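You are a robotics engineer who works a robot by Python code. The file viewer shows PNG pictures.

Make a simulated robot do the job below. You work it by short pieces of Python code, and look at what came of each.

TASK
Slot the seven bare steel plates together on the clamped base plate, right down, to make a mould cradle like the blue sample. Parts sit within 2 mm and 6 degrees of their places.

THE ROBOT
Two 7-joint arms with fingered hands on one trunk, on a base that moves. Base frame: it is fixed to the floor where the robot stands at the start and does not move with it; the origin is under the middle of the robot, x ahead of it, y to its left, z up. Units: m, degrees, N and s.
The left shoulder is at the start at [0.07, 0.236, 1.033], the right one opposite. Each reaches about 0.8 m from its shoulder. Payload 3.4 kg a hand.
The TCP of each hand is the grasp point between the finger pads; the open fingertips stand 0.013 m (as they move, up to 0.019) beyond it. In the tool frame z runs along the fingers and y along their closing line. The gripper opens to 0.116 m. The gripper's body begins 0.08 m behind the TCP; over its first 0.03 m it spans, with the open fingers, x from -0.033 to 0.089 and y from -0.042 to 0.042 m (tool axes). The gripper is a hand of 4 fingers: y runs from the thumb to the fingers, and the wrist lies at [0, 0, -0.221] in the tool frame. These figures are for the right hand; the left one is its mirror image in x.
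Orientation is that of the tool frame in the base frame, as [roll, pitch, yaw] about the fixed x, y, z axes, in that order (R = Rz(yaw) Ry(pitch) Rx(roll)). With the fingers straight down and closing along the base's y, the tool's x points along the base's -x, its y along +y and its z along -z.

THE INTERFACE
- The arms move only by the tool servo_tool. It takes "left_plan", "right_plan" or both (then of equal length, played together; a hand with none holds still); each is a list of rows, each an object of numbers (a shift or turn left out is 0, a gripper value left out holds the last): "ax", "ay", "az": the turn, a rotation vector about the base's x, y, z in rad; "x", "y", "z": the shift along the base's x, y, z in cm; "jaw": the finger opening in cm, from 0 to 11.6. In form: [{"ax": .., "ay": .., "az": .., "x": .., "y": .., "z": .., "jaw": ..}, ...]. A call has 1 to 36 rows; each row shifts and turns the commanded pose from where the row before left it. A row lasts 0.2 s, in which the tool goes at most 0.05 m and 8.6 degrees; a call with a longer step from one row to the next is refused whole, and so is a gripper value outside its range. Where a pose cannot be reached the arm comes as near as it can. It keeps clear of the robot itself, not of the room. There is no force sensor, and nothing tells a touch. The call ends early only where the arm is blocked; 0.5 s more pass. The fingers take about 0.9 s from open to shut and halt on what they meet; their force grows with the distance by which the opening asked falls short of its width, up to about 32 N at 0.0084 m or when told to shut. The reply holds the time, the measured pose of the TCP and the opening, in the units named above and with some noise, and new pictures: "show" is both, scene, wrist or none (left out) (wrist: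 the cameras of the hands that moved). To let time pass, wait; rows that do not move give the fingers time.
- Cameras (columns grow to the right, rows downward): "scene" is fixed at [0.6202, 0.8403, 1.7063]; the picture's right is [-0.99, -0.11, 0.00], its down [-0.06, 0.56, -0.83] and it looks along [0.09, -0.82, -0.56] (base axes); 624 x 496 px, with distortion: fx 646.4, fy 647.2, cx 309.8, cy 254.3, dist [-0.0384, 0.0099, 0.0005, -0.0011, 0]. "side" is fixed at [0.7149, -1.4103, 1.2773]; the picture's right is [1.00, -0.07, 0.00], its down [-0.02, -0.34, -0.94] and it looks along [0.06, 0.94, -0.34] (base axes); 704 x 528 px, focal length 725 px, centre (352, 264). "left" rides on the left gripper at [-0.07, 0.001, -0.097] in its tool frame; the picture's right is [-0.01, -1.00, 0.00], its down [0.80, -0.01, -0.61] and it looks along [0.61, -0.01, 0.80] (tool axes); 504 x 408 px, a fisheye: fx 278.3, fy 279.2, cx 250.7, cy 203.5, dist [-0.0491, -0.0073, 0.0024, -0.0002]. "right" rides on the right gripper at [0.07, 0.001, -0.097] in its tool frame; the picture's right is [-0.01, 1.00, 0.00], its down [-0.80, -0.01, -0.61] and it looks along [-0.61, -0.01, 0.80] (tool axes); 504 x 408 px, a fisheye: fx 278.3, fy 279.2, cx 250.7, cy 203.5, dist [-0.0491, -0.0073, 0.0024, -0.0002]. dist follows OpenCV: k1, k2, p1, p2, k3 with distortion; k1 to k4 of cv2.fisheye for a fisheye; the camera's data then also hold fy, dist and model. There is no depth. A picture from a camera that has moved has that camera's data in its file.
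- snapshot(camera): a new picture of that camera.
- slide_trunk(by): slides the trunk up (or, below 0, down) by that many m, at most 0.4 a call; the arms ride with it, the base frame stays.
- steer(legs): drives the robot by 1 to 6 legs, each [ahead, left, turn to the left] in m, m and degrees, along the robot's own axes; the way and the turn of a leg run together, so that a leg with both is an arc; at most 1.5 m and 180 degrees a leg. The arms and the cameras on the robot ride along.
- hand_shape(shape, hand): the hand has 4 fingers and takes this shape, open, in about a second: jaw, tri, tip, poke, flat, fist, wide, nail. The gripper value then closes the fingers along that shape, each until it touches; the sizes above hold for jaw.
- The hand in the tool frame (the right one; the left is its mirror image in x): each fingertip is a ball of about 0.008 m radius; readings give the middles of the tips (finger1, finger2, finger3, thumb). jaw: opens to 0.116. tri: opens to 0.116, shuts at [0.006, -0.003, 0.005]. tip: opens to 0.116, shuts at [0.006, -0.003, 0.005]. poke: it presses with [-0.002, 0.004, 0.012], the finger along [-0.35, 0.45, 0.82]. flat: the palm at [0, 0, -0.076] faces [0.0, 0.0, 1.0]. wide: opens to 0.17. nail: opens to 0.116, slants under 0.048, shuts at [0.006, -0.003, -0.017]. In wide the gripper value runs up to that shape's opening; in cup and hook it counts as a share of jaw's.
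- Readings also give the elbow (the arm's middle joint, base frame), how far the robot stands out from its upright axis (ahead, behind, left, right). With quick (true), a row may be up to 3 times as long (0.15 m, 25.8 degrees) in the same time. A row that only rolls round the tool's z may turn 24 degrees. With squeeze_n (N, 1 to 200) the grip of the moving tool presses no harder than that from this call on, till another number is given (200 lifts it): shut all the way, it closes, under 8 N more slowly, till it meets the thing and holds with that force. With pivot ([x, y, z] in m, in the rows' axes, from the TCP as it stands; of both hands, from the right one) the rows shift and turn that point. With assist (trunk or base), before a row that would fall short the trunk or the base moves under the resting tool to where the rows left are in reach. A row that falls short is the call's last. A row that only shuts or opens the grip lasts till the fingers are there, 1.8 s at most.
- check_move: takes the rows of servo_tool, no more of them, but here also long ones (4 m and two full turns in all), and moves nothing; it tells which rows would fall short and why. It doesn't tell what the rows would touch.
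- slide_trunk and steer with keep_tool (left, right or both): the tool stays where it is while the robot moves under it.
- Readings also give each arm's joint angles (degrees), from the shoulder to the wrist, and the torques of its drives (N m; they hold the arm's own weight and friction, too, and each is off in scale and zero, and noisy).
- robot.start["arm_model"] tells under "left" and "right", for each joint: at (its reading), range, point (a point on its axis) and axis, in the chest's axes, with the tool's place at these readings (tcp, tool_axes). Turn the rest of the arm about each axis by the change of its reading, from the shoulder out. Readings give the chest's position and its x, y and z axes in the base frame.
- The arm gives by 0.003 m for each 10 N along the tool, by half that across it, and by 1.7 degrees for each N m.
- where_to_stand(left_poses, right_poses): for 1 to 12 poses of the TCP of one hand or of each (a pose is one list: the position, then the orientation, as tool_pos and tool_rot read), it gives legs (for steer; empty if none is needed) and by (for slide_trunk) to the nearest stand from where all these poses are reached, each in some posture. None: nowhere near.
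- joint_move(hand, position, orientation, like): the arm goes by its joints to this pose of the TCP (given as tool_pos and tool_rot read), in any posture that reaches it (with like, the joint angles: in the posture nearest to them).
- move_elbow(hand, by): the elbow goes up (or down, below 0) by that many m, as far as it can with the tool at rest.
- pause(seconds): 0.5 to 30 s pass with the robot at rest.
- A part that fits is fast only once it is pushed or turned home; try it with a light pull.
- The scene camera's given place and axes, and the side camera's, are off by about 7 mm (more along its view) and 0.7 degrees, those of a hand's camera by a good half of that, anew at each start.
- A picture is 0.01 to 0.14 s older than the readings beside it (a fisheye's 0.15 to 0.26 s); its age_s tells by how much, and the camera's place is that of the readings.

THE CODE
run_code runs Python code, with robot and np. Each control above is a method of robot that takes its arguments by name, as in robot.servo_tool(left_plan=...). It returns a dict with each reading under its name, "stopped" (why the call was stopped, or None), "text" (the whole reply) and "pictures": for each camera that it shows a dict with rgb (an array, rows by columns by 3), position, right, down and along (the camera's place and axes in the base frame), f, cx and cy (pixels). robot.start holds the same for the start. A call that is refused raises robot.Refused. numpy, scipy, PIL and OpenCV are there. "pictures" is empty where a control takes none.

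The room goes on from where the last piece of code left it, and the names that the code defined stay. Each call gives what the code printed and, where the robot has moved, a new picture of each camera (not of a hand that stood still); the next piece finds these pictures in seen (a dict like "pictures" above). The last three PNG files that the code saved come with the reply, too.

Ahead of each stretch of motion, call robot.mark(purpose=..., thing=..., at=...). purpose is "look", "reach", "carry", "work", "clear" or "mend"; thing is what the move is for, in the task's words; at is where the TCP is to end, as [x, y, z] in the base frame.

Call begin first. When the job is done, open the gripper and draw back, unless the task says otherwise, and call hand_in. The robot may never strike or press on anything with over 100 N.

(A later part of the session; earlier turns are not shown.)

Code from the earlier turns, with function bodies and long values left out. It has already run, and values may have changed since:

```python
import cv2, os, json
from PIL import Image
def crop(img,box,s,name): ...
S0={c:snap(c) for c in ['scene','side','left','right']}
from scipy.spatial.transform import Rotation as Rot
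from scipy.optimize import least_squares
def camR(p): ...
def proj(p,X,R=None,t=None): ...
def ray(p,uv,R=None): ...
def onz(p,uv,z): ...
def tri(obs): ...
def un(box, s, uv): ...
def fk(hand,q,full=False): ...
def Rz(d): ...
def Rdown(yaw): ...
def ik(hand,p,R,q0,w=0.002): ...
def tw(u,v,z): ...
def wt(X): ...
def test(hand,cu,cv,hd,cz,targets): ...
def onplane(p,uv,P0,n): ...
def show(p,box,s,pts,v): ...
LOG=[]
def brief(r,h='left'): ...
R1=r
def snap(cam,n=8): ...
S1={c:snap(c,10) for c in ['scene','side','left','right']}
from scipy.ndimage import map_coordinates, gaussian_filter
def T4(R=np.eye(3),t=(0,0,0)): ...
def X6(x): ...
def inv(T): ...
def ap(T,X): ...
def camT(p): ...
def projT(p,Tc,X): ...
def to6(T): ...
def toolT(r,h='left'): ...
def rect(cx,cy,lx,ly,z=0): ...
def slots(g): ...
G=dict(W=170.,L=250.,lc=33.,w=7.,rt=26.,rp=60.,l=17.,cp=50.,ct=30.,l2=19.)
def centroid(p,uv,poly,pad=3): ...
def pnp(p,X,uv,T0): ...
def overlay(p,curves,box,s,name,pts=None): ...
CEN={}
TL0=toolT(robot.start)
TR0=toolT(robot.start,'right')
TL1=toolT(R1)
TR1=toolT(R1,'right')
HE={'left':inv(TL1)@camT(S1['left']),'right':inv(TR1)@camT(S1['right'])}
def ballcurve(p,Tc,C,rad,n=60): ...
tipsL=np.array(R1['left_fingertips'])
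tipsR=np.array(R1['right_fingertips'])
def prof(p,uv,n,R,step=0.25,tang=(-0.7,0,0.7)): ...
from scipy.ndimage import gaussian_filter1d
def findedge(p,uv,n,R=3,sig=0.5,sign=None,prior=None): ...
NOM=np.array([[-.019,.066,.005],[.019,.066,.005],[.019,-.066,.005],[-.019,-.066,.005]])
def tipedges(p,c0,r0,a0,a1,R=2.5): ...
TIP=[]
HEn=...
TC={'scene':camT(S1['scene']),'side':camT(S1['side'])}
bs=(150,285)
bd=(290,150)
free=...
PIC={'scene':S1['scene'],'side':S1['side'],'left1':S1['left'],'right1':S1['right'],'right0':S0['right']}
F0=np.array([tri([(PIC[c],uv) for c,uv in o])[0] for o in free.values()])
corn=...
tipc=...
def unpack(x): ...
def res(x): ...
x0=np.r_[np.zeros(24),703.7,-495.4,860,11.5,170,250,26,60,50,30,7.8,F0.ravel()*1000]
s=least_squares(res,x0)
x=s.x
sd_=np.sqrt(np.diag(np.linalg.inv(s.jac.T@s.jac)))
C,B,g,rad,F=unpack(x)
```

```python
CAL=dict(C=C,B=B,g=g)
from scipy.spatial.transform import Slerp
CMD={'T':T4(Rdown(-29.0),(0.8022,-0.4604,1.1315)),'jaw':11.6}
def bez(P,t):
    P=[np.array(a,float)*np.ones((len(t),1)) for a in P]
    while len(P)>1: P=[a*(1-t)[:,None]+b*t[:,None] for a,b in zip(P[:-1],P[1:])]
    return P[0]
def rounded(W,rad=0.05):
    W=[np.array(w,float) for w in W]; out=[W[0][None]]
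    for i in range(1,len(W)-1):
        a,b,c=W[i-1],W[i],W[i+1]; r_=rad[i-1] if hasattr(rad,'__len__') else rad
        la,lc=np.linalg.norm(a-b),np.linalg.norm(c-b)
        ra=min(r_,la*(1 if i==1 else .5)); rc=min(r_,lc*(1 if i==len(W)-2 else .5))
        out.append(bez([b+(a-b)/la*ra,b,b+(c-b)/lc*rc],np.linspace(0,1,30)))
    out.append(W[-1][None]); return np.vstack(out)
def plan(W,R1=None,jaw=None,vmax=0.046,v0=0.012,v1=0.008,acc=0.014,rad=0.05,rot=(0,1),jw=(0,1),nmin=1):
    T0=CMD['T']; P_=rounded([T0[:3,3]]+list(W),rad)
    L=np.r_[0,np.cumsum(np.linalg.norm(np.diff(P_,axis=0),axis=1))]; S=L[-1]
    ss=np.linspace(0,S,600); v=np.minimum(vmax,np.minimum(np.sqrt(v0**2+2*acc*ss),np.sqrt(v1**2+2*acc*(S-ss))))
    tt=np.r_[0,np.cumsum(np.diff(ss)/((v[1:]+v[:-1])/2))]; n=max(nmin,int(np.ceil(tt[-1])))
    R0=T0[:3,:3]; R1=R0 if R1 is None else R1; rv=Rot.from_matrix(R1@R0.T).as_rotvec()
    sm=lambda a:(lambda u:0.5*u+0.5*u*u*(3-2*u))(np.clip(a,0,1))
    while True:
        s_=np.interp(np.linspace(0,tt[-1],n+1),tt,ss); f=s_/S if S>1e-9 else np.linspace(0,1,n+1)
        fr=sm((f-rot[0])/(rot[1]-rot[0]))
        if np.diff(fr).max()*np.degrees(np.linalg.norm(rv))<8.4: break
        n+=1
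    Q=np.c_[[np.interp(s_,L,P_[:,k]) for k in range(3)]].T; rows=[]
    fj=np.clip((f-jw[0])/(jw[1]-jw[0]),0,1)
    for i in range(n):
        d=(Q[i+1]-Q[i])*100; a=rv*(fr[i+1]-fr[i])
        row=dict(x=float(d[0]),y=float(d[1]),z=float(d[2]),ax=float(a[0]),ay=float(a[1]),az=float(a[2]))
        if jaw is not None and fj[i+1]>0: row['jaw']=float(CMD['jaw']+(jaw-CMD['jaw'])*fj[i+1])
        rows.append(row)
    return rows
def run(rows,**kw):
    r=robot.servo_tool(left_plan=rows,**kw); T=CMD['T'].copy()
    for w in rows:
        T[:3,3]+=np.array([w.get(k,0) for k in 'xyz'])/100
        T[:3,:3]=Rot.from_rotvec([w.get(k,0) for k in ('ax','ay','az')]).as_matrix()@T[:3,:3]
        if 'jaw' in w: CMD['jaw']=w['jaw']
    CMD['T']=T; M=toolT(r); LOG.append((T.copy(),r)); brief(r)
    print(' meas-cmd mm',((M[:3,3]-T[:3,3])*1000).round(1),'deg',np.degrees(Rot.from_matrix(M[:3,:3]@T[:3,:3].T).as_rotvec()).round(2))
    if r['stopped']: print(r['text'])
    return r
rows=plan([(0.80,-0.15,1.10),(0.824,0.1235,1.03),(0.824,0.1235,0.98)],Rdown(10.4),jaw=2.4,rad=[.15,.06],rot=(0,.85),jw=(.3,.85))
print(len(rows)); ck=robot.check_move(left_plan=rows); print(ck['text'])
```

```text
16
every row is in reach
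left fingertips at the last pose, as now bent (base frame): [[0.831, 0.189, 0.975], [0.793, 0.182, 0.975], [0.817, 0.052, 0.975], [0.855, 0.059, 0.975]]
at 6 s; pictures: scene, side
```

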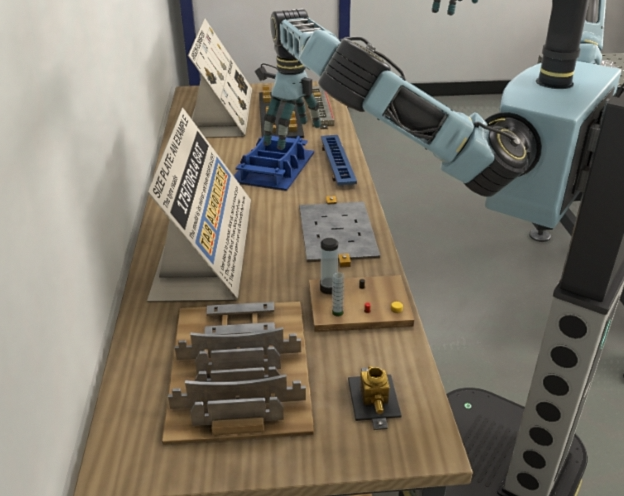

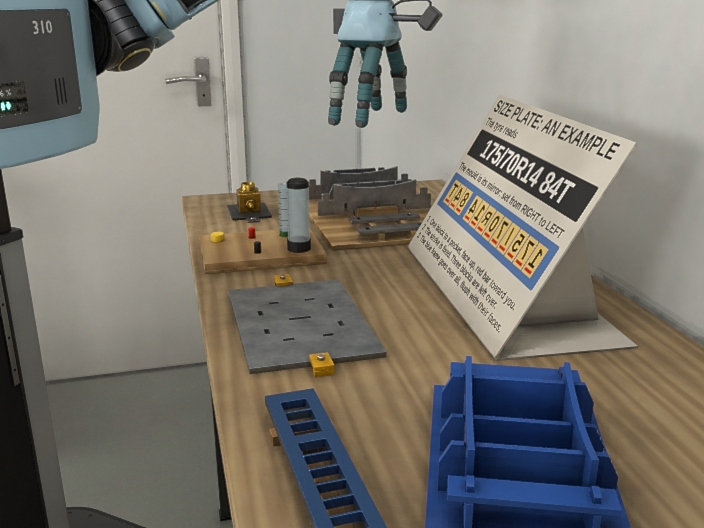

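```python
_plan=plan
def plan(W,R1=None,jaw=None,jat=0.0,**kw):
    rows=_plan(W,R1,None,**kw)
    if jaw is not None: rows[min(len(rows)-1,int(jat*len(rows)))]['jaw']=float(jaw)
    return rows
rows=plan([(0.80,-0.15,1.10),(0.824,0.1235,1.03),(0.824,0.1235,0.98)],Rdown(10.4),jaw=2.4,jat=.45,rad=[.15,.06],rot=(0,.85))
robot.mark(purpose='reach',thing='first tall steel cross plate',at=[0.824,0.1235,0.903])
r=run(rows); R2=r; print(r['left_fingertips'])
S2={c:snap(c,8) for c in ['scene','side','left']}
crop(S2['left']['rgb'],(0,0,504,408),2,'a.png')
```

```text
t 10.5 stopped None pos [0.8238, 0.1203, 0.9799] rot [-180.0, -0.1, -169.6] w 0.0237
 q [122.1, 105.7, -112.2, 71.3, -100.8, 95.7, -83.8] tau [2.56, -7.41, 6.17, 1.57, -0.09, 0.08, 0.01] chest [0.2495, -0.3571, 1.2131] base [0.2475, -0.3557, -29.2]
 meas-cmd mm [-0.2 -3.2 -0.1] deg [-0.02  0.1   0.  ]
[[-0.0189, 0.0197, 0.0057], [0.0187, 0.0205, 0.0053], [0.0191, -0.0203, 0.0043], [-0.0194, -0.0203, 0.0052]]
at 11 s; pictures: scene, left, side, a.png
```

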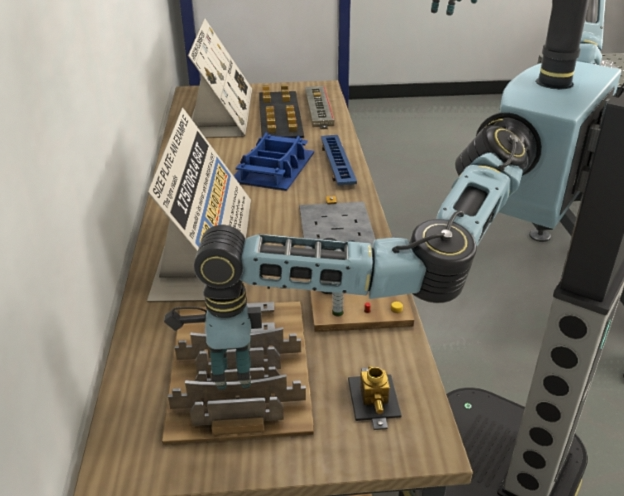

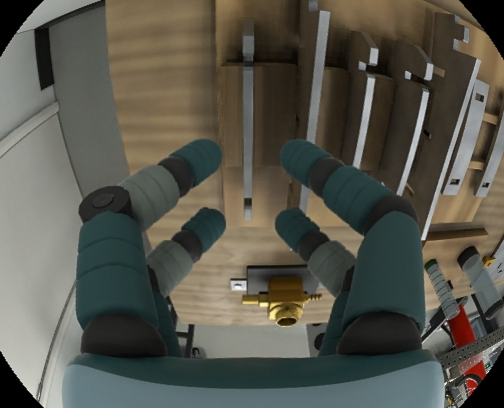

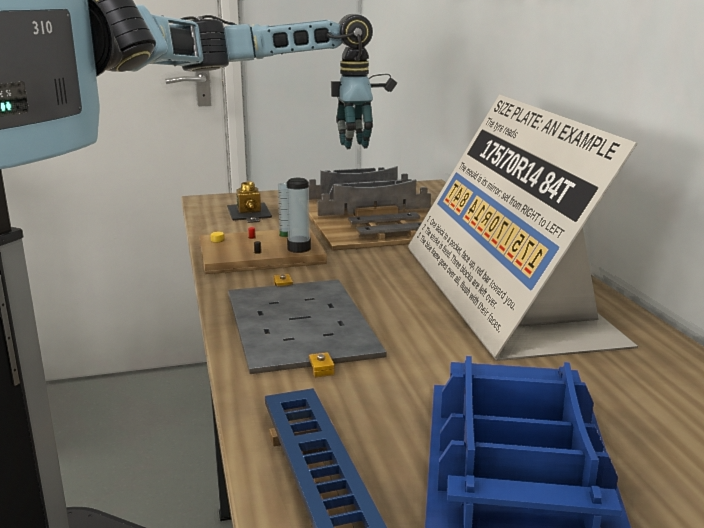

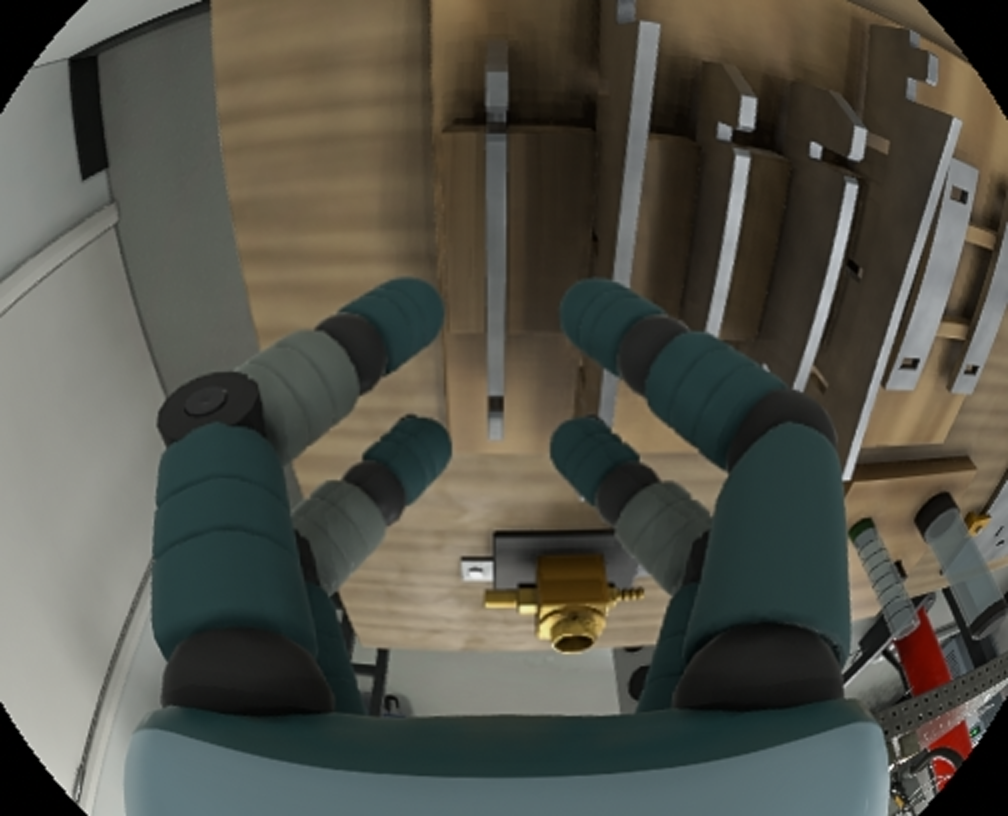

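```python
crop(S2['left']['rgb'],(290,0,504,130),6,'a.png')
crop(S2['left']['rgb'],(330,100,504,250),7,'b.png')
crop(S2['left']['rgb'],(200,0,340,235),5,'c.png')
print(inv(toolT(R2))@camT(S2['left']))
```

```text
[[-0.0099  0.7956  0.6058 -0.0709]
 [-1.     -0.0076 -0.0063  0.0009]
 [-0.0004 -0.6058  0.7956 -0.097 ]
 [ 0.      0.      0.      1.    ]]
at 11 s; pictures: a.png, b.png, c.png
```

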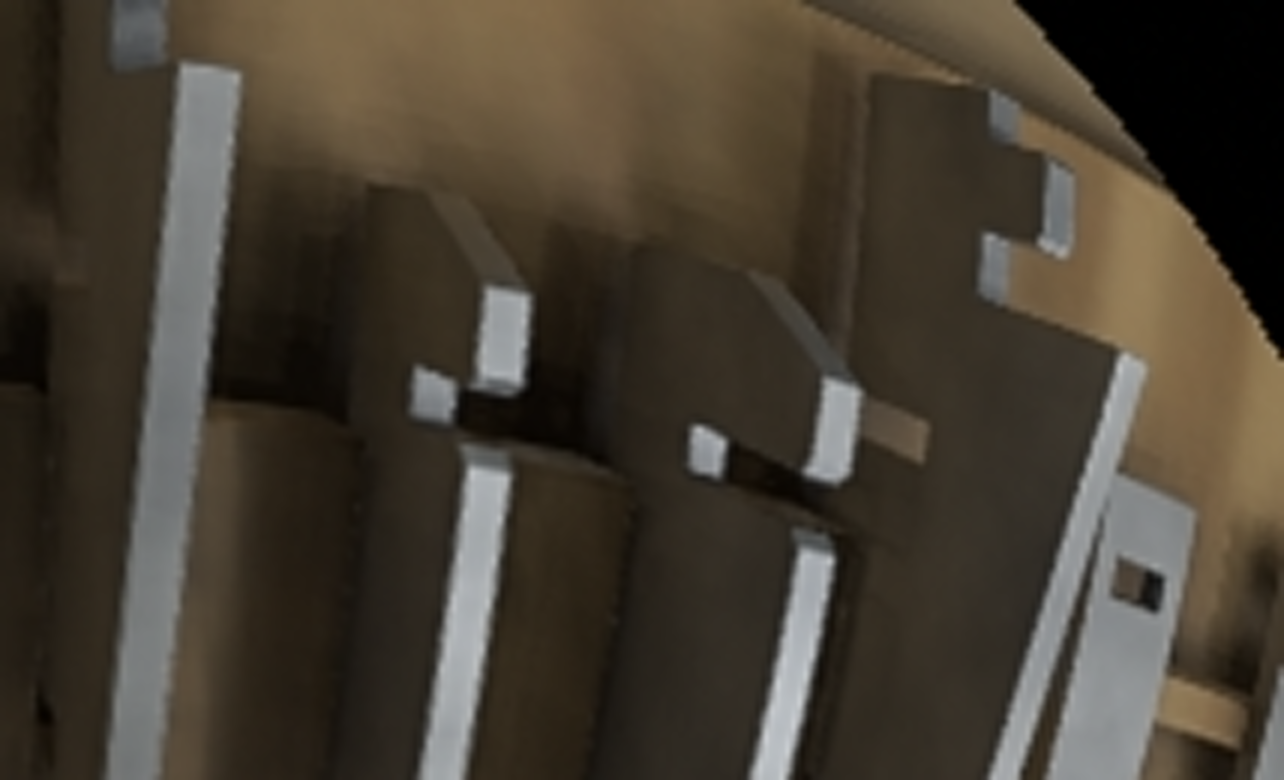

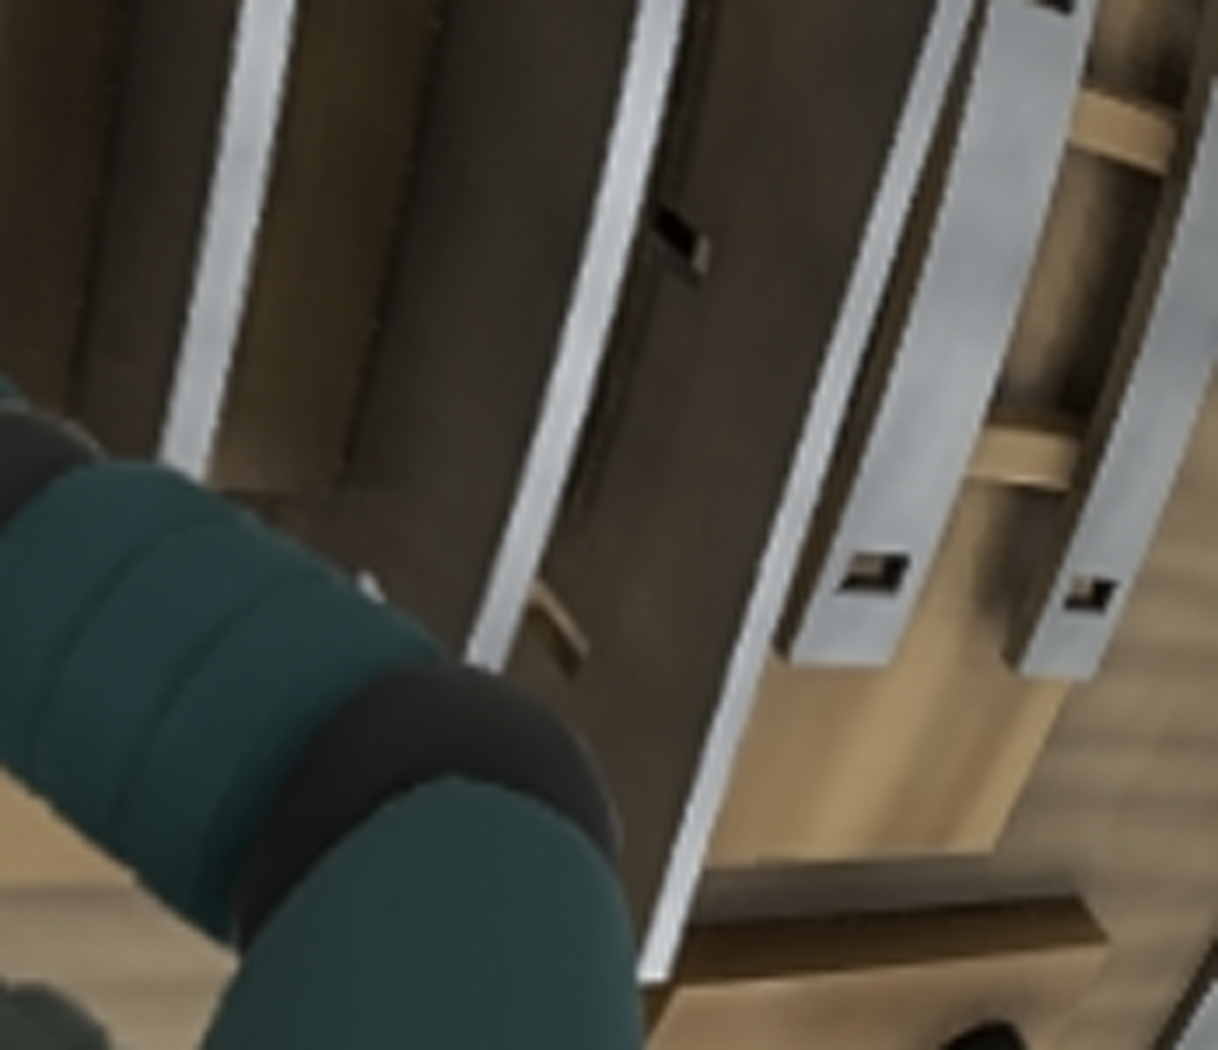

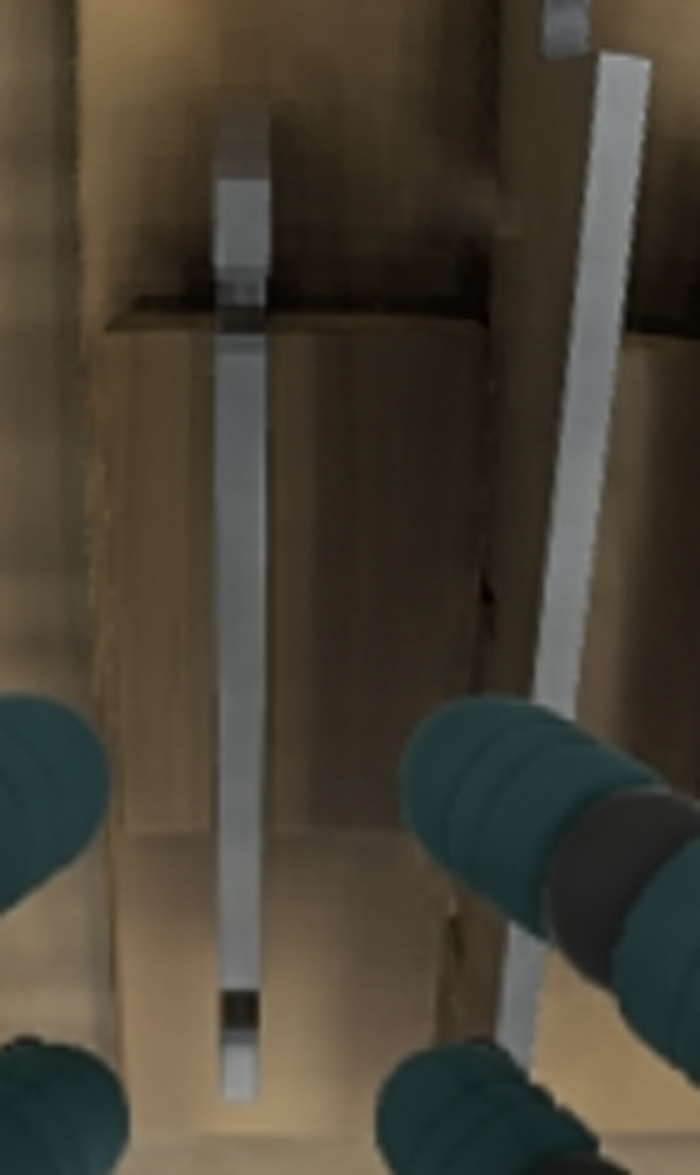

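```python
from matplotlib.path import Path as MPath
```

```text
Traceback (most recent call last):
  File "code16", line 2, in <module>
    from matplotlib.path import Path as MPath
ModuleNotFoundError: No module named 'matplotlib'
at 11 s; pictures: none, as the robot has not moved
```

```python
DHE=X6(x[12:18])
HEc=HEn['left']@DHE
pl=S2['left']
def intool(p,uv,xplane):
    d=ray(p,uv,HEc[:3,:3].T); t=HEc[:3,3]; return t+d*((xplane-t[0])/d[:,0])[:,None]
print(intool(pl,np.array([(410,312),(352,352),(300,395),(213,425),(245,680),(594,312),(655,362),(715,400),(782,440),(760,680)])/2,-0.019)*1000)
print(intool(pl,np.array([(420,447),(375,492),(338,525),(581,447),(628,495),(663,530)])/2,0.019)*1000)
```

```text
[[-19.      18.6176   4.2896]
 [-19.      27.5237 -11.4937]
 [-19.      33.8553 -25.1794]
 [-19.      47.7811 -33.6648]
 [-19.      27.0571 -76.8744]
 [-19.     -19.8386   4.8655]
 [-19.     -28.6277 -14.2855]
 [-19.     -36.9636 -25.8602]
 [-19.     -46.0214 -36.5934]
 [-19.     -28.475  -76.738 ]]
[[ 19.      19.5712   5.3173]
 [ 19.      28.3971 -10.6424]
 [ 19.      35.1789 -21.1914]
 [ 19.     -20.5964   5.6765]
 [ 19.     -29.853  -11.1683]
 [ 19.     -36.111  -22.1398]]
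at 11 s; pictures: none, as the robot has not moved
```

```python
D=dict(t=6.,rl=75.,rc=65.,rH=48.,rHm=39.,rdrop=18.,nz=20.,nw=7.,ch=2.,cp=50.,rp=60.,rt=26.,ct=30.,tabr=16.,tabm=32.,tabc=18.,tabd=5.5,tch=1.5,
       cl=115.,cs=84.,cH=58.,cM=45.,seat=28.,tp=100.,tw=13.,tH=41.,tc2=1.5,cz=20.,tl=65.,tiw=13.,hw=7.,hl=14.,W=170.,L=250.,sw=7.,slr=17.,slm=33.,slc=19.)
def tab(c,w,d,k): return [(c-w/2,0),(c-w/2,-d+k),(c-w/2+k,-d),(c+w/2-k,-d),(c+w/2,-d+k),(c+w/2,0)]
def outline(kind,d):
    if kind in('rib','ribm'):
        H=d['rH'] if kind=='rib' else d['rHm']; k=d['ch']; a,b=d['cp']+d['nw']/2,d['cp']-d['nw']/2
        half=[(d['rl'],0),(d['rl'],H-d['rdrop']),(d['rc'],H),(a+k,H),(a,H-k),(a,d['nz']),(b,d['nz']),(b,H-k),(b-k,H)]
        bot=tab(0,d['tabm'],d['tabd'],d['tch']) if kind=='ribm' else tab(-d['rt'],d['tabr'],d['tabd'],d['tch'])+tab(d['rt'],d['tabr'],d['tabd'],d['tch'])
        return [np.array(bot+half+[(-x,z) for x,z in half[::-1]],float)]
    if kind=='cheek':
        k=d['ch']; w=d['nw']/2
        sl=lambda c:[(c-w-k,0),(c-w,k),(c-w,d['cz']),(c+w,d['cz']),(c+w,k),(c+w+k,0)]
        bot=sl(-d['rp'])+tab(-d['ct'],d['tabc'],d['tabd'],d['tch'])+sl(0)+tab(d['ct'],d['tabc'],d['tabd'],d['tch'])+sl(d['rp'])
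        a,b=d['tp']+d['tw']/2,d['tp']-d['tw']/2; k=d['tc2']; s=d['cH']-d['cM']; Rr=(d['cs']**2+s*s)/(2*s)
        half=[(d['cl'],0),(d['cl'],d['seat']),(a,d['seat']),(a,d['tH']-k),(a-k,d['tH']),(b+k,d['tH']),(b,d['tH']-k),(b,d['seat']),(d['cs'],d['seat'])]
        arc=[(x,d['cM']+Rr-np.sqrt(Rr*Rr-x*x)) for x in np.linspace(d['cs'],-d['cs'],15)]
        return [np.array(bot+half+arc+[(-x,z) for x,z in half[::-1]],float)]
    R_=lambda cx,cy,lx,ly:rect(cx,cy,lx,ly)[:,:2]*1000
    if kind=='tie': return [R_(0,0,2*d['tl'],2*d['tiw'])]+[R_(s*d['cp'],0,d['hw'],d['hl'])[::-1] for s in(-1,1)]
    if kind=='base':
        g=dict(lc=d['slm'],w=d['sw'],rt=d['rt'],rp=d['rp'],l=d['slr'],cp=d['cp'],ct=d['ct'],l2=d['slc'])
        return [R_(0,0,d['W'],d['L'])]+[R_(*a)[::-1] for a in slots(g)]
def lift(kind,xy,s,d):   # s=+1/-1 face; standing plates: (x,z) outline, y thickness; flat: top face at z=0
    xy=np.atleast_2d(xy); o=np.ones(len(xy))
    if kind in('tie','base'): return np.c_[xy,o*(s-1)*d['t']/2]/1000
    return np.c_[xy[:,0],o*s*d['t']/2,xy[:,1]]/1000
_EC={}
def edges(kind,d):
    A=[];Bq=[];info=[]
    flat=kind in('tie','base')
    for li,P_ in enumerate(outline(kind,d)):
        n=len(P_); up=lift(kind,P_,1,d); dn=lift(kind,P_,-1,d)
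        A+= [up,dn,up]; Bq+=[np.roll(up,-1,0),np.roll(dn,-1,0),dn]
        e=np.roll(P_,-1,0)-P_; e/=np.linalg.norm(e,axis=1)[:,None]; nn=np.c_[e[:,1],-e[:,0]]
        N=np.c_[nn,np.zeros(n)] if flat else np.c_[nn[:,0],np.zeros(n),nn[:,1]]
        f=np.array([0,0,1.]) if flat else np.array([0,1.,0])
        info+=[(N[i],f) for i in range(n)]+[(N[i],-f) for i in range(n)]+[(N[i],N[i-1]) for i in range(n)]
    return np.vstack(A),np.vstack(Bq),np.array(info)
def solid(kind,d):
    m=np.zeros((2800,2800),np.uint8)
    for i,P_ in enumerate(outline(kind,d)): cv2.fillPoly(m,[np.round((P_*10+1400)).astype(np.int32)],int(i==0))
    return cv2.erode(m,np.ones((3,3),np.uint8))>0
def blocked(kind,T,d,cam,X,sol):
    Ti=inv(T); c=ap(Ti,cam)*1000; Y=ap(Ti,X)*1000
    ax,ij=((2,[0,1]) if kind in('tie','base') else (1,[0,2])); lo,hi=((-d['t'],0) if ax==2 else (-d['t']/2,d['t']/2))
    lo+=.05; hi-=.05; dv=c-Y; L=np.linalg.norm(dv,axis=1); dv=dv/L[:,None]; w=np.where(np.abs(dv[:,ax])<1e-9,1e-9,dv[:,ax])
    t0=(lo-Y[:,ax])/w; t1=(hi-Y[:,ax])/w; a=np.clip(np.minimum(t0,t1),0.15,None); b=np.minimum(np.maximum(t0,t1),np.minimum(L,a+260))
    out=np.zeros(len(X),bool); ok=b>a
    if ok.any():
        tt=a[ok,None]+(b-a)[ok,None]*np.linspace(0,1,70)[None]**1.5
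        Q=Y[ok][:,None,ij]+dv[ok][:,None,ij]*tt[...,None]; Q=np.clip(np.round(Q*10+1400).astype(int),0,2799)
        out[ok]=sol[Q[...,1],Q[...,0]].any(1)
    return out
def boxblocked(T,half,cam,X):
    Ti=inv(T); c=ap(Ti,cam); Y=ap(Ti,X); dv=c-Y; dv=np.where(np.abs(dv)<1e-12,1e-12,dv); h=np.array(half)
    t0=(-h-Y)/dv; t1=(h-Y)/dv; a=np.minimum(t0,t1).max(1); b=np.maximum(t0,t1).min(1)
    return (b>np.maximum(a,0))&(a<1)
def handcaps(Tt,ytip,ztip=0.005):
    caps=[]
    for sx in(-1,1):
        for sy in(-1,1):
            b=np.array([.028,-.077]); t=np.array([ytip,ztip]); dd=np.linalg.norm(t-b); l1,l2=.045,.0475
            a=(l1*l1-l2*l2+dd*dd)/(2*dd); h=np.sqrt(max(l1*l1-a*a,0)); e=(t-b)/dd; k=b+a*e+h*np.array([e[1],-e[0]])
            f=lambda q:ap(Tt,[sx*.019,sy*q[0],q[1]])
            caps+=[(f(t),f(.6*t+.4*k),.0082),(f(.6*t+.4*k),f(k),.0098),(f(k),f(b),.0118)]
    caps+=[(ap(Tt,[sx*.018,-.026,z]),ap(Tt,[sx*.018,.026,z]),.015) for sx in(-1,0,1) for z in(-.088,-.11)]
    return caps
def capblocked(caps,cam,X,pad=0.0008):
    out=np.zeros(len(X),bool); dv=X-cam; L=np.linalg.norm(dv,axis=1); dv=dv/L[:,None]
    for a,b,r_ in caps:
        for u in np.linspace(0,1,9):
            c=a+(b-a)*u-cam; t=np.minimum(dv@c,L); out|=(np.linalg.norm(c-dv*t[:,None],axis=1)<r_+pad)&(t>0)
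    return out
_SOL={}
def getsol(kind,d):
    key=(kind,tuple(np.round(list(d.values()),1)))
    if key not in _SOL:
        if len(_SOL)>20: _SOL.clear()
        _SOL[key]=solid(kind,d)
    return _SOL[key]
def samples(p,Tc,kind,T,d,others=(),caps=(),boxes=(),sp=2.0,end=1.0,minang=20):
    A,Bq,N=edges(kind,d); cam=Tc[:3,3]; Aw,Bw=ap(T,A),ap(T,Bq); Nw=N@T[:3,:3].T
    ua,ub=projT(p,Tc,Aw),projT(p,Tc,Bw); Lp=np.linalg.norm(ua-ub,axis=1); ei=[];fr=[]
    for i in range(len(A)):
        if Lp[i]<1.5 or Lp[i]>3000 or N[i,0]@N[i,1]>np.cos(np.radians(minang)): continue
        n=max(1,int((Lp[i]-2*end)/sp)+1); f=np.array([.5]) if n==1 else np.linspace(end/Lp[i],1-end/Lp[i],n)
        ei+=[i]*n; fr+=list(f)
    ei=np.array(ei); fr=np.array(fr); X=Aw[ei]+(Bw-Aw)[ei]*fr[:,None]
    v=cam-X; v/=np.linalg.norm(v,axis=1)[:,None]; f0=(Nw[ei,0]*v).sum(1); f1=(Nw[ei,1]*v).sum(1)
    uv=projT(p,Tc,X); H_,W_=p['rgb'].shape[:2]
    ok=((f0>0)|(f1>0))&(uv[:,0]>3)&(uv[:,0]<W_-4)&(uv[:,1]>3)&(uv[:,1]<H_-4)&(-v@Tc[:3,2]>0.25)
    if p.get('model')=='fisheye': ok&=np.hypot(uv[:,0]-251,uv[:,1]-203.5)<268
    for k_,T_ in [(kind,T)]+list(others):
        i=np.where(ok)[0]; ok[i]&=~blocked(k_,T_,d,cam,X[i],getsol(k_,d))
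    if len(caps): ok&=~capblocked(caps,cam,X)
    for T_,h in boxes: ok&=~boxblocked(T_,h,cam,X)
    ei,fr,X,uv=ei[ok],fr[ok],X[ok],uv[ok]
    e=(Bw-Aw)[ei]; e/=np.linalg.norm(e,axis=1)[:,None]; t=projT(p,Tc,X+e*1e-4)-uv if len(X) else uv; t=t/np.linalg.norm(t,axis=1)[:,None]
    return dict(ei=ei,fr=fr,uv=uv,n=np.c_[-t[:,1],t[:,0]],N=N[ei],f0=f0[ok],f1=f1[ok],X=X)
RK=lambda u,v,z,a=10.4:T4(Rz(a),Rz(a)@np.array([u,v,z]))
PARTS={'C':('rib',RK(.8327,-.0274,.868)),'K2':('cheek',RK(.8327,-.0674,.868)),'B':('ribm',RK(.8327,-.107,.868)),'A':('rib',RK(.8327,-.1465,.868)),'K1':('cheek',RK(.8327,-.186,.868)),
       'T2':('tie',RK(.8327,-.252,.876)),'T1':('tie',RK(.8327,-.316,.876))}
def showparts(p,Tc,parts,box,s,name,caps=(),boxes=(),d=None):
    d=d or D; pts=[]
    for k,(kind,T) in parts.items():
        sm=samples(p,Tc,kind,T,d,[v for j,v in parts.items() if j!=k],caps,boxes,sp=5/s,end=0.2); pts.append((sm['uv'],(255,0,0)))
    x0,y0,x1,y1=box
    c=cv2.resize(p['rgb'][y0:y1,x0:x1],None,fx=s,fy=s,interpolation=cv2.INTER_CUBIC).copy()
    for uv,col in pts:
        q=np.round((uv-[x0,y0]+.5)*s-.5).astype(int); ok=(q[:,0]>=0)&(q[:,1]>=0)&(q[:,0]<c.shape[1]-1)&(q[:,1]<c.shape[0]-1)
        for dx in(0,1):
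            for dy in(0,1): c[q[ok,1]+dy,q[ok,0]+dx]=col
    Image.fromarray(c).save(name)
Tc2=camT(S2['left'])@DHE
showparts(S2['left'],Tc2,PARTS,(220,0,504,250),4,'a.png',handcaps(toolT(R2),.020))
showparts(S1['scene'],C['scene'],PARTS,(160,295,320,440),7,'b.png')
showparts(S1['side'],C['side'],PARTS,(300,155,440,250),8,'c.png')
```

```text
at 11 s; pictures: a.png, b.png, c.png
```

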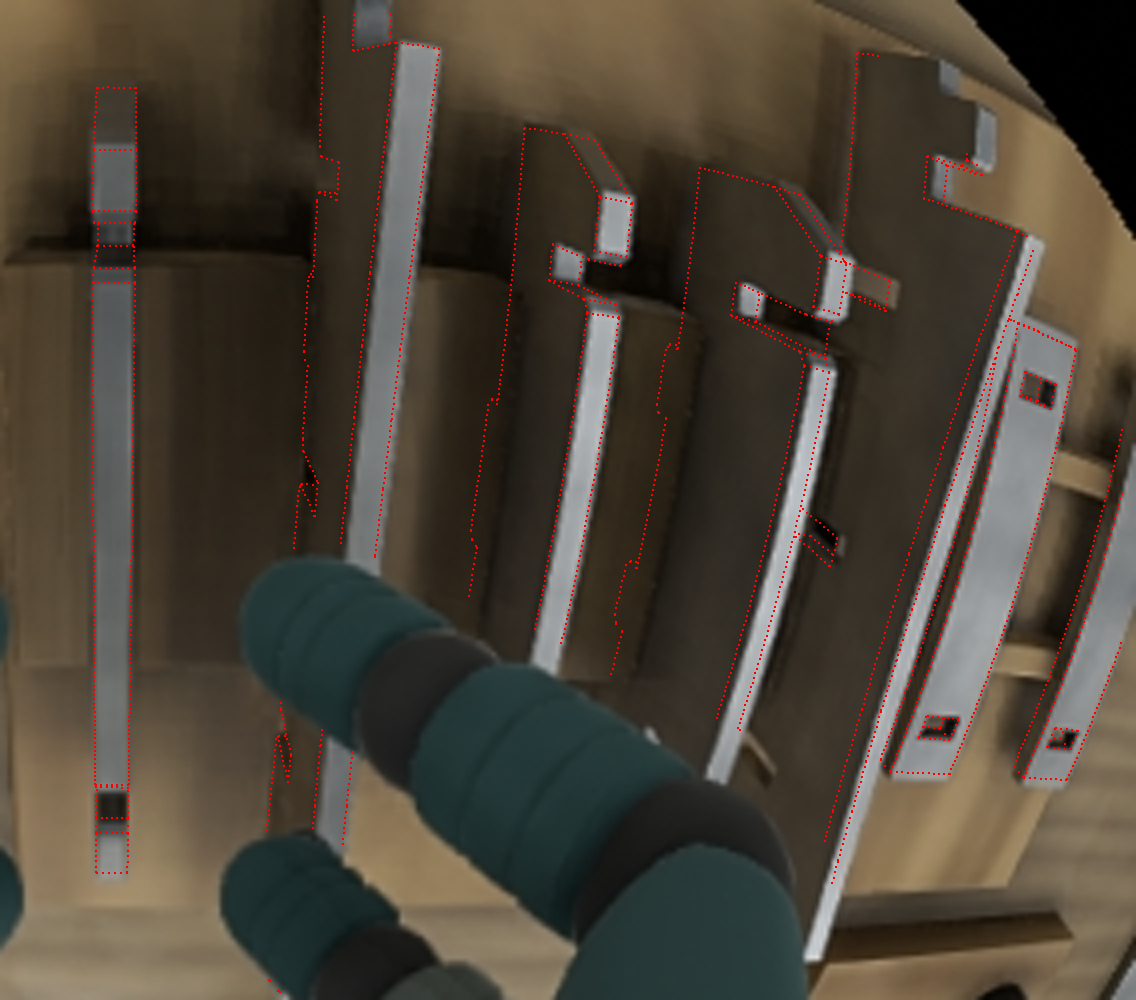

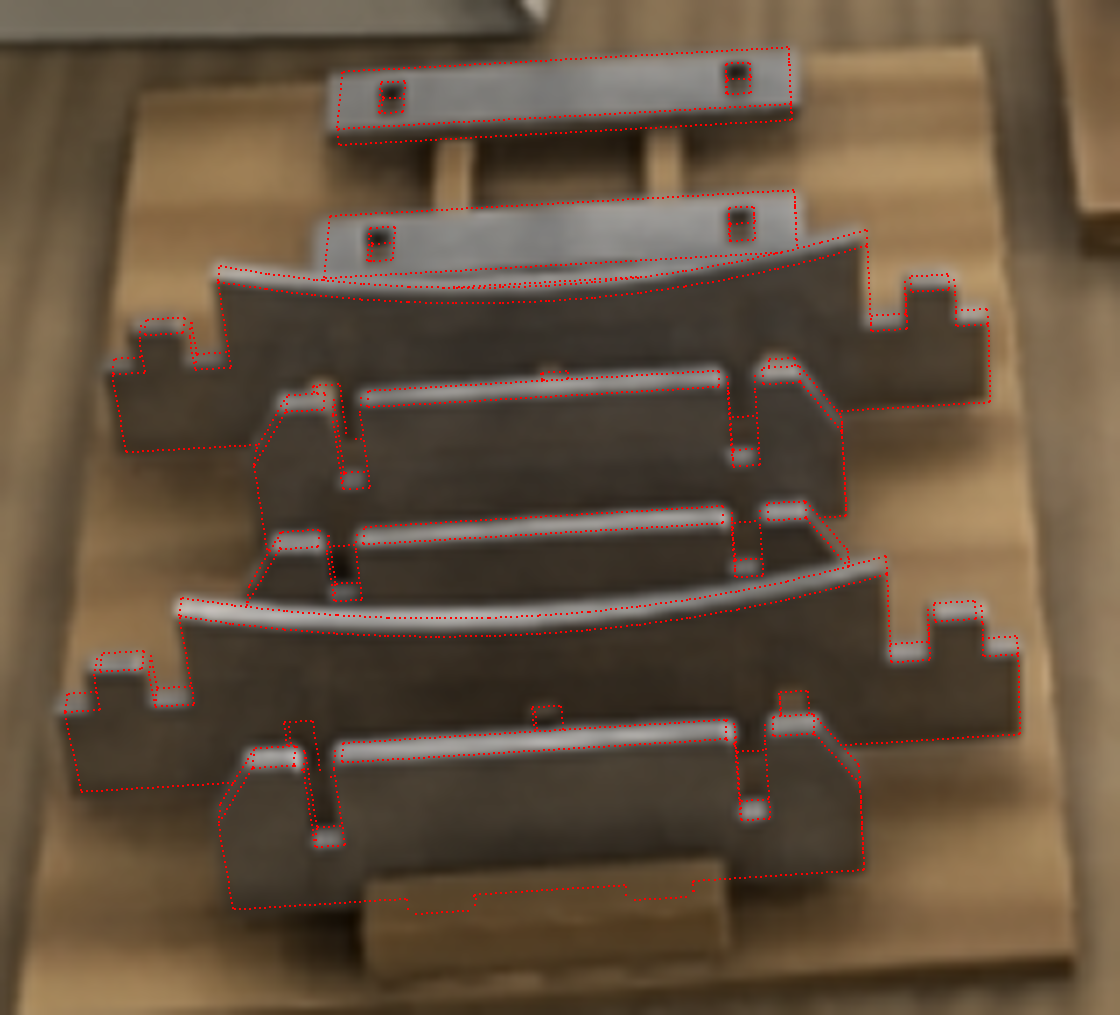

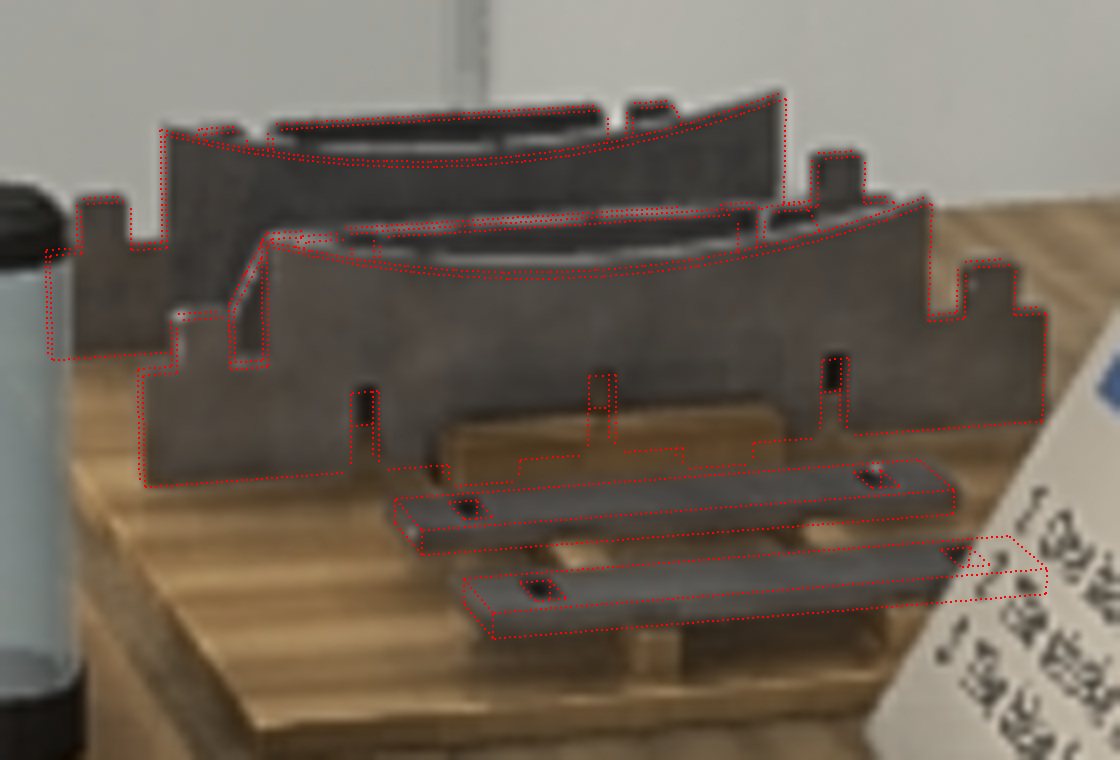

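```python
def efit(build,x0,prior,views,Rs=(3,2,1.5,1.2),thr=4,verbose=True,fs=1.0):
    """build(x)->(d,{view:Tc},{view:{name:(kind,T)}}); views: {view:dict(p,caps,boxes,sig,use,mask,sp)}"""
    x=np.array(x0,float)
    for R_ in Rs:
        d,Cs,Ps=build(x); M=[]
        for vn,v in views.items():
            for k,(kind,T) in Ps[vn].items():
                if v.get('use') and k not in v['use']: continue
                sm=samples(v['p'],Cs[vn],kind,T,d,[w for j,w in Ps[vn].items() if j!=k],v.get('caps',()),v.get('boxes',()),sp=v.get('sp',2.),end=v.get('end',1.2))
                if not len(sm['ei']): continue
                off,st=findedge(v['p'],sm['uv'],sm['n'],R_*v.get('rs',1),sig=.4)
                ok=st>v.get('thr',thr)
                # drop samples with another parallel model edge too near
                dv=sm['uv'][:,None]-sm['uv'][None]; dn=np.abs((dv*sm['n'][:,None]).sum(2)); dt=np.abs(dv[...,0]*sm['n'][:,None,1]-dv[...,1]*sm['n'][:,None,0])
                near=((dn<v.get('near',1.6))&(dn>0.25)&(dt<1.3)&(np.abs(sm['n']@sm['n'].T)>.9)&(sm['ei'][:,None]!=sm['ei'][None])).any(1)
                ok&=~near
                if v.get('mask'): ok&=v['mask'](k,sm)
                if ok.sum(): M.append((vn,k,sm['ei'][ok],sm['fr'][ok],(sm['uv']+sm['n']*off[:,None])[ok],sm['n'][ok],np.clip(st[ok]/15,.3,1)/v.get('sig',.3)))
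        def res(x,split=False):
            d,Cs,Ps=build(x); E={}; o=[]
            for vn,k,ei,fr,uv,n,w in M:
                kind,T=Ps[vn][k]
                if kind not in E: E[kind]=edges(kind,d) if (kind,tuple(d.values())) not in _EC else _EC[(kind,tuple(d.values()))]; _EC[(kind,tuple(d.values()))]=E[kind]
                A,Bq,_=E[kind]; X=ap(T,A[ei]+(Bq-A)[ei]*fr[:,None])
                e=((projT(views[vn]['p'],Cs[vn],X)-uv)*n).sum(1)
                if split: o.append(e); continue
                e=e*w; o.append(np.sign(e)*np.sqrt(fs*fs*np.log1p((e/fs)**2)))
            if len(_EC)>400: _EC.clear()
            return o if split else np.concatenate(o+[np.atleast_1d(prior(x))])
        s=least_squares(res,x,x_scale=1.,diff_step=None,max_nfev=12); x=s.x
    if verbose:
        print(' '.join(f"{m[0]}/{m[1]}:{len(e)}:{np.median(np.abs(e)):.2f}" for m,e in zip(M,res(x,True))))
    try: sdv=np.sqrt(np.diag(np.linalg.inv(s.jac.T@s.jac)))
    except Exception: sdv=None
    return x,sdv,M
D.update(cM=48.,tl=67.,rc=66.,cs=83.5)
dk=['t','rl','rc','rH','rHm','rdrop','nz','nw','ch','cp','rp','cl','cs','cH','cM','seat','tp','tw','tH','cz','tl','tiw','hw','hl','W','L','sw','slr','slm','slc','rt','ct']
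names=list(PARTS); D0=dict(D); PARTS0=dict(PARTS); B0=B.copy(); C0=dict(C)
BLK=[(RK(.8327,-.107,.869),(.0385,.096,.0115))]
TC2=camT(S2['left'])
def build(x):
    d=dict(D0); n=len(dk)
    for k,a in zip(dk,x[:n]): d[k]+=a
    x=x[n:]; dh=DHE@X6(x[12:18])
    Cs={'scene':C0['scene']@X6(x[0:6]),'side':C0['side']@X6(x[6:12]),'l1':camT(S1['left'])@X6(x[18:24])@dh,'l2':TC2@X6(x[24:30])@dh}
    Bq=B0@X6([*x[30:33],0,0,x[33]]); zr=x[34]; zt_=x[35]; P_={}
    for i,k in enumerate(names):
        a=x[36+4*i:40+4*i]; kind,T=PARTS0[k]
        P_[k]=(kind,T@X6([a[0],a[1],zt_ if kind=='tie' else zr,a[3]*(kind!='tie'),0,a[2]]))
    return d,Cs,{'scene':{**P_,'base':('base',Bq)},'side':{**P_,'base':('base',Bq)},'l1':{'base':('base',Bq)},'l2':P_}
def prior(x):
    n=len(dk); y=x[n:]; dd=np.array([D0[k] for k in dk])+x[:n]; g=dict(zip(dk,dd))
    return np.r_[x[:n]/2,(g['cp']-50)/.1,(g['rp']-60)/.1,y[0:3]/4,y[3:6]/.2,y[6:9]/3,y[9:12]/.2,y[12:15]/.6,y[15:18]/.15,y[18:21]/.6,y[21:24]/.08,y[24:27]/.3,y[27:30]/.08,y[30:36]/3,
                 (y[36:].reshape(-1,4)/[4,3,1.5,.7]).ravel()]
def m_side(k,sm):
    u,v=sm['uv'].T; return ~((k!='base')&((u<311)|(u>409+(245-v)*.6)))&~((k=='base')&(((u>305)&(u<337)&(v>349))|((u>272)&(u<295)&(v<288))))
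def m_scene(k,sm):
    u,v=sm['uv'].T; return ~((k=='base')&(((u>318)&(u<353)&(v>250))|((u>318)&(u<340)&(v>236))|((u>324)&(u<339)&(v<206))))
def m_base(k,sm): # skip the clamps and the lower edges
    if k!='base': return np.ones(len(sm['ei']),bool)
    Y=ap(inv(B0),sm['X'])*1000; return ~((np.abs(Y[:,0])<20)&(np.abs(Y[:,1])>110))&(Y[:,2]>-1.5)
views={'scene':dict(p=S1['scene'],boxes=BLK,mask=lambda k,s:m_scene(k,s)&m_base(k,s),sig=.5,rs=.6,near=2.8),'side':dict(p=S1['side'],boxes=BLK,mask=lambda k,s:m_side(k,s)&m_base(k,s),sig=.4,rs=.7,near=2.2),
       'l1':dict(p=S1['left'],mask=m_base,sig=.3,rs=.6),'l2':dict(p=S2['left'],caps=handcaps(toolT(R2),.020),boxes=BLK,sig=.3)}
import time; t0=time.time()
xf,sdv,M=efit(build,np.zeros(len(dk)+36+28),prior,views); print(time.time()-t0)
d,Cs,Ps=build(xf); print({k:(round(d[k],1),round(e,2)) for k,e in zip(dk,sdv)})
y=xf[len(dk):]; print(y[:30].reshape(-1,6),y[30:36],y[36:].reshape(-1,4),sep='\n')
showparts(S2['left'],Cs['l2'],Ps['l2'],(220,0,504,250),4,'a.png',handcaps(toolT(R2),.020),BLK,d)
showparts(S1['left'],Cs['l1'],Ps['l1'],(195,20,410,215),5,'b.png',(),(),d)
showparts(S1['side'],Cs['side'],Ps['side'],(300,155,440,250),8,'c.png',(),BLK,d)
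```

```text
scene/C:52:0.14 scene/K2:60:0.11 scene/B:14:0.14 scene/A:36:0.20 scene/K1:61:0.11 scene/T2:71:0.12 scene/T1:53:0.10 scene/base:79:0.12 side/C:4:0.32 side/K2:14:0.11 side/B:19:0.11 side/A:10:0.15 side/K1:48:0.12 side/T2:104:0.23 side/T1:82:0.16 side/base:185:0.13 l1/base:227:0.07 l2/C:214:0.24 l2/K2:212:0.14 l2/B:158:0.08 l2/A:164:0.08 l2/K1:227:0.07 l2/T2:201:0.08 l2/T1:113:0.06
43.17258310317993
{'t': (np.float64(5.8), np.float64(0.02)), 'rl': (np.float64(75.7), np.float64(0.14)), 'rc': (np.float64(65.8), np.float64(0.1)), 'rH': (np.float64(50.0), np.float64(0.28)), 'rHm': (np.float64(39.9), np.float64(0.23)), 'rdrop': (np.float64(19.7), np.float64(0.36)), 'nz': (np.float64(21.7), np.float64(0.26)), 'nw': (np.float64(6.6), np.float64(0.09)), 'ch': (np.float64(2.0), np.float64(0.07)), 'cp': (np.float64(50.0), np.float64(0.06)), 'rp': (np.float64(59.9), np.float64(0.08)), 'cl': (np.float64(115.7), np.float64(0.19)), 'cs': (np.float64(83.8), np.float64(0.13)), 'cH': (np.float64(59.8), np.float64(0.35)), 'cM': (np.float64(49.6), np.float64(0.29)), 'seat': (np.float64(29.7), np.float64(0.25)), 'tp': (np.float64(100.7), np.float64(0.19)), 'tw': (np.float64(13.8), np.float64(0.33)), 'tH': (np.float64(42.0), np.float64(0.39)), 'cz': (np.float64(22.1), np.float64(0.24)), 'tl': (np.float64(67.5), np.float64(0.11)), 'tiw': (np.float64(12.9), np.float64(0.05)), 'hw': (np.float64(7.3), np.float64(0.18)), 'hl': (np.float64(14.7), np.float64(0.28)), 'W': (np.float64(169.6), np.float64(0.29)), 'L': (np.float64(249.8), np.float64(0.38)), 'sw': (np.float64(6.5), np.float64(0.13)), 'slr': (np.float64(14.6), np.float64(0.34)), 'slm': (np.float64(30.5), np.float64(0.56)), 'slc': (np.float64(16.5), np.float64(0.28)), 'rt': (np.float64(26.0), np.float64(0.17)), 'ct': (np.float64(30.1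), np.float64(0.15))}
[[ 0.3695  0.5318  3.6475  0.0447 -0.0273 -0.0614]
 [-2.6288 -1.7455 -2.3962 -0.082   0.1283 -0.1006]
 [-0.1212 -0.1442 -0.0616 -0.1149  0.0361 -0.136 ]
 [ 0.0692  0.0552 -0.1641  0.0222  0.0048 -0.0017]
 [-0.0476 -0.0498  0.0255 -0.0549  0.0056 -0.0369]]
[-0.1964  0.3322 -0.1553 -0.0123 -0.1504  0.1931]
[[-0.2147  0.1634  0.2806  0.0816]
 [ 0.0874  0.4881  0.2949  0.5049]
 [ 0.364   0.0741  0.3369  0.3443]
 [ 0.6503 -0.4211  0.4383  0.0963]
 [ 0.8971 -0.8254  0.4459  0.4038]
 [ 0.2861 -0.109   0.3967  0.    ]
 [-0.1203  0.1618  0.4075  0.    ]]
at 11 s; pictures: a.png, b.png, c.png
```

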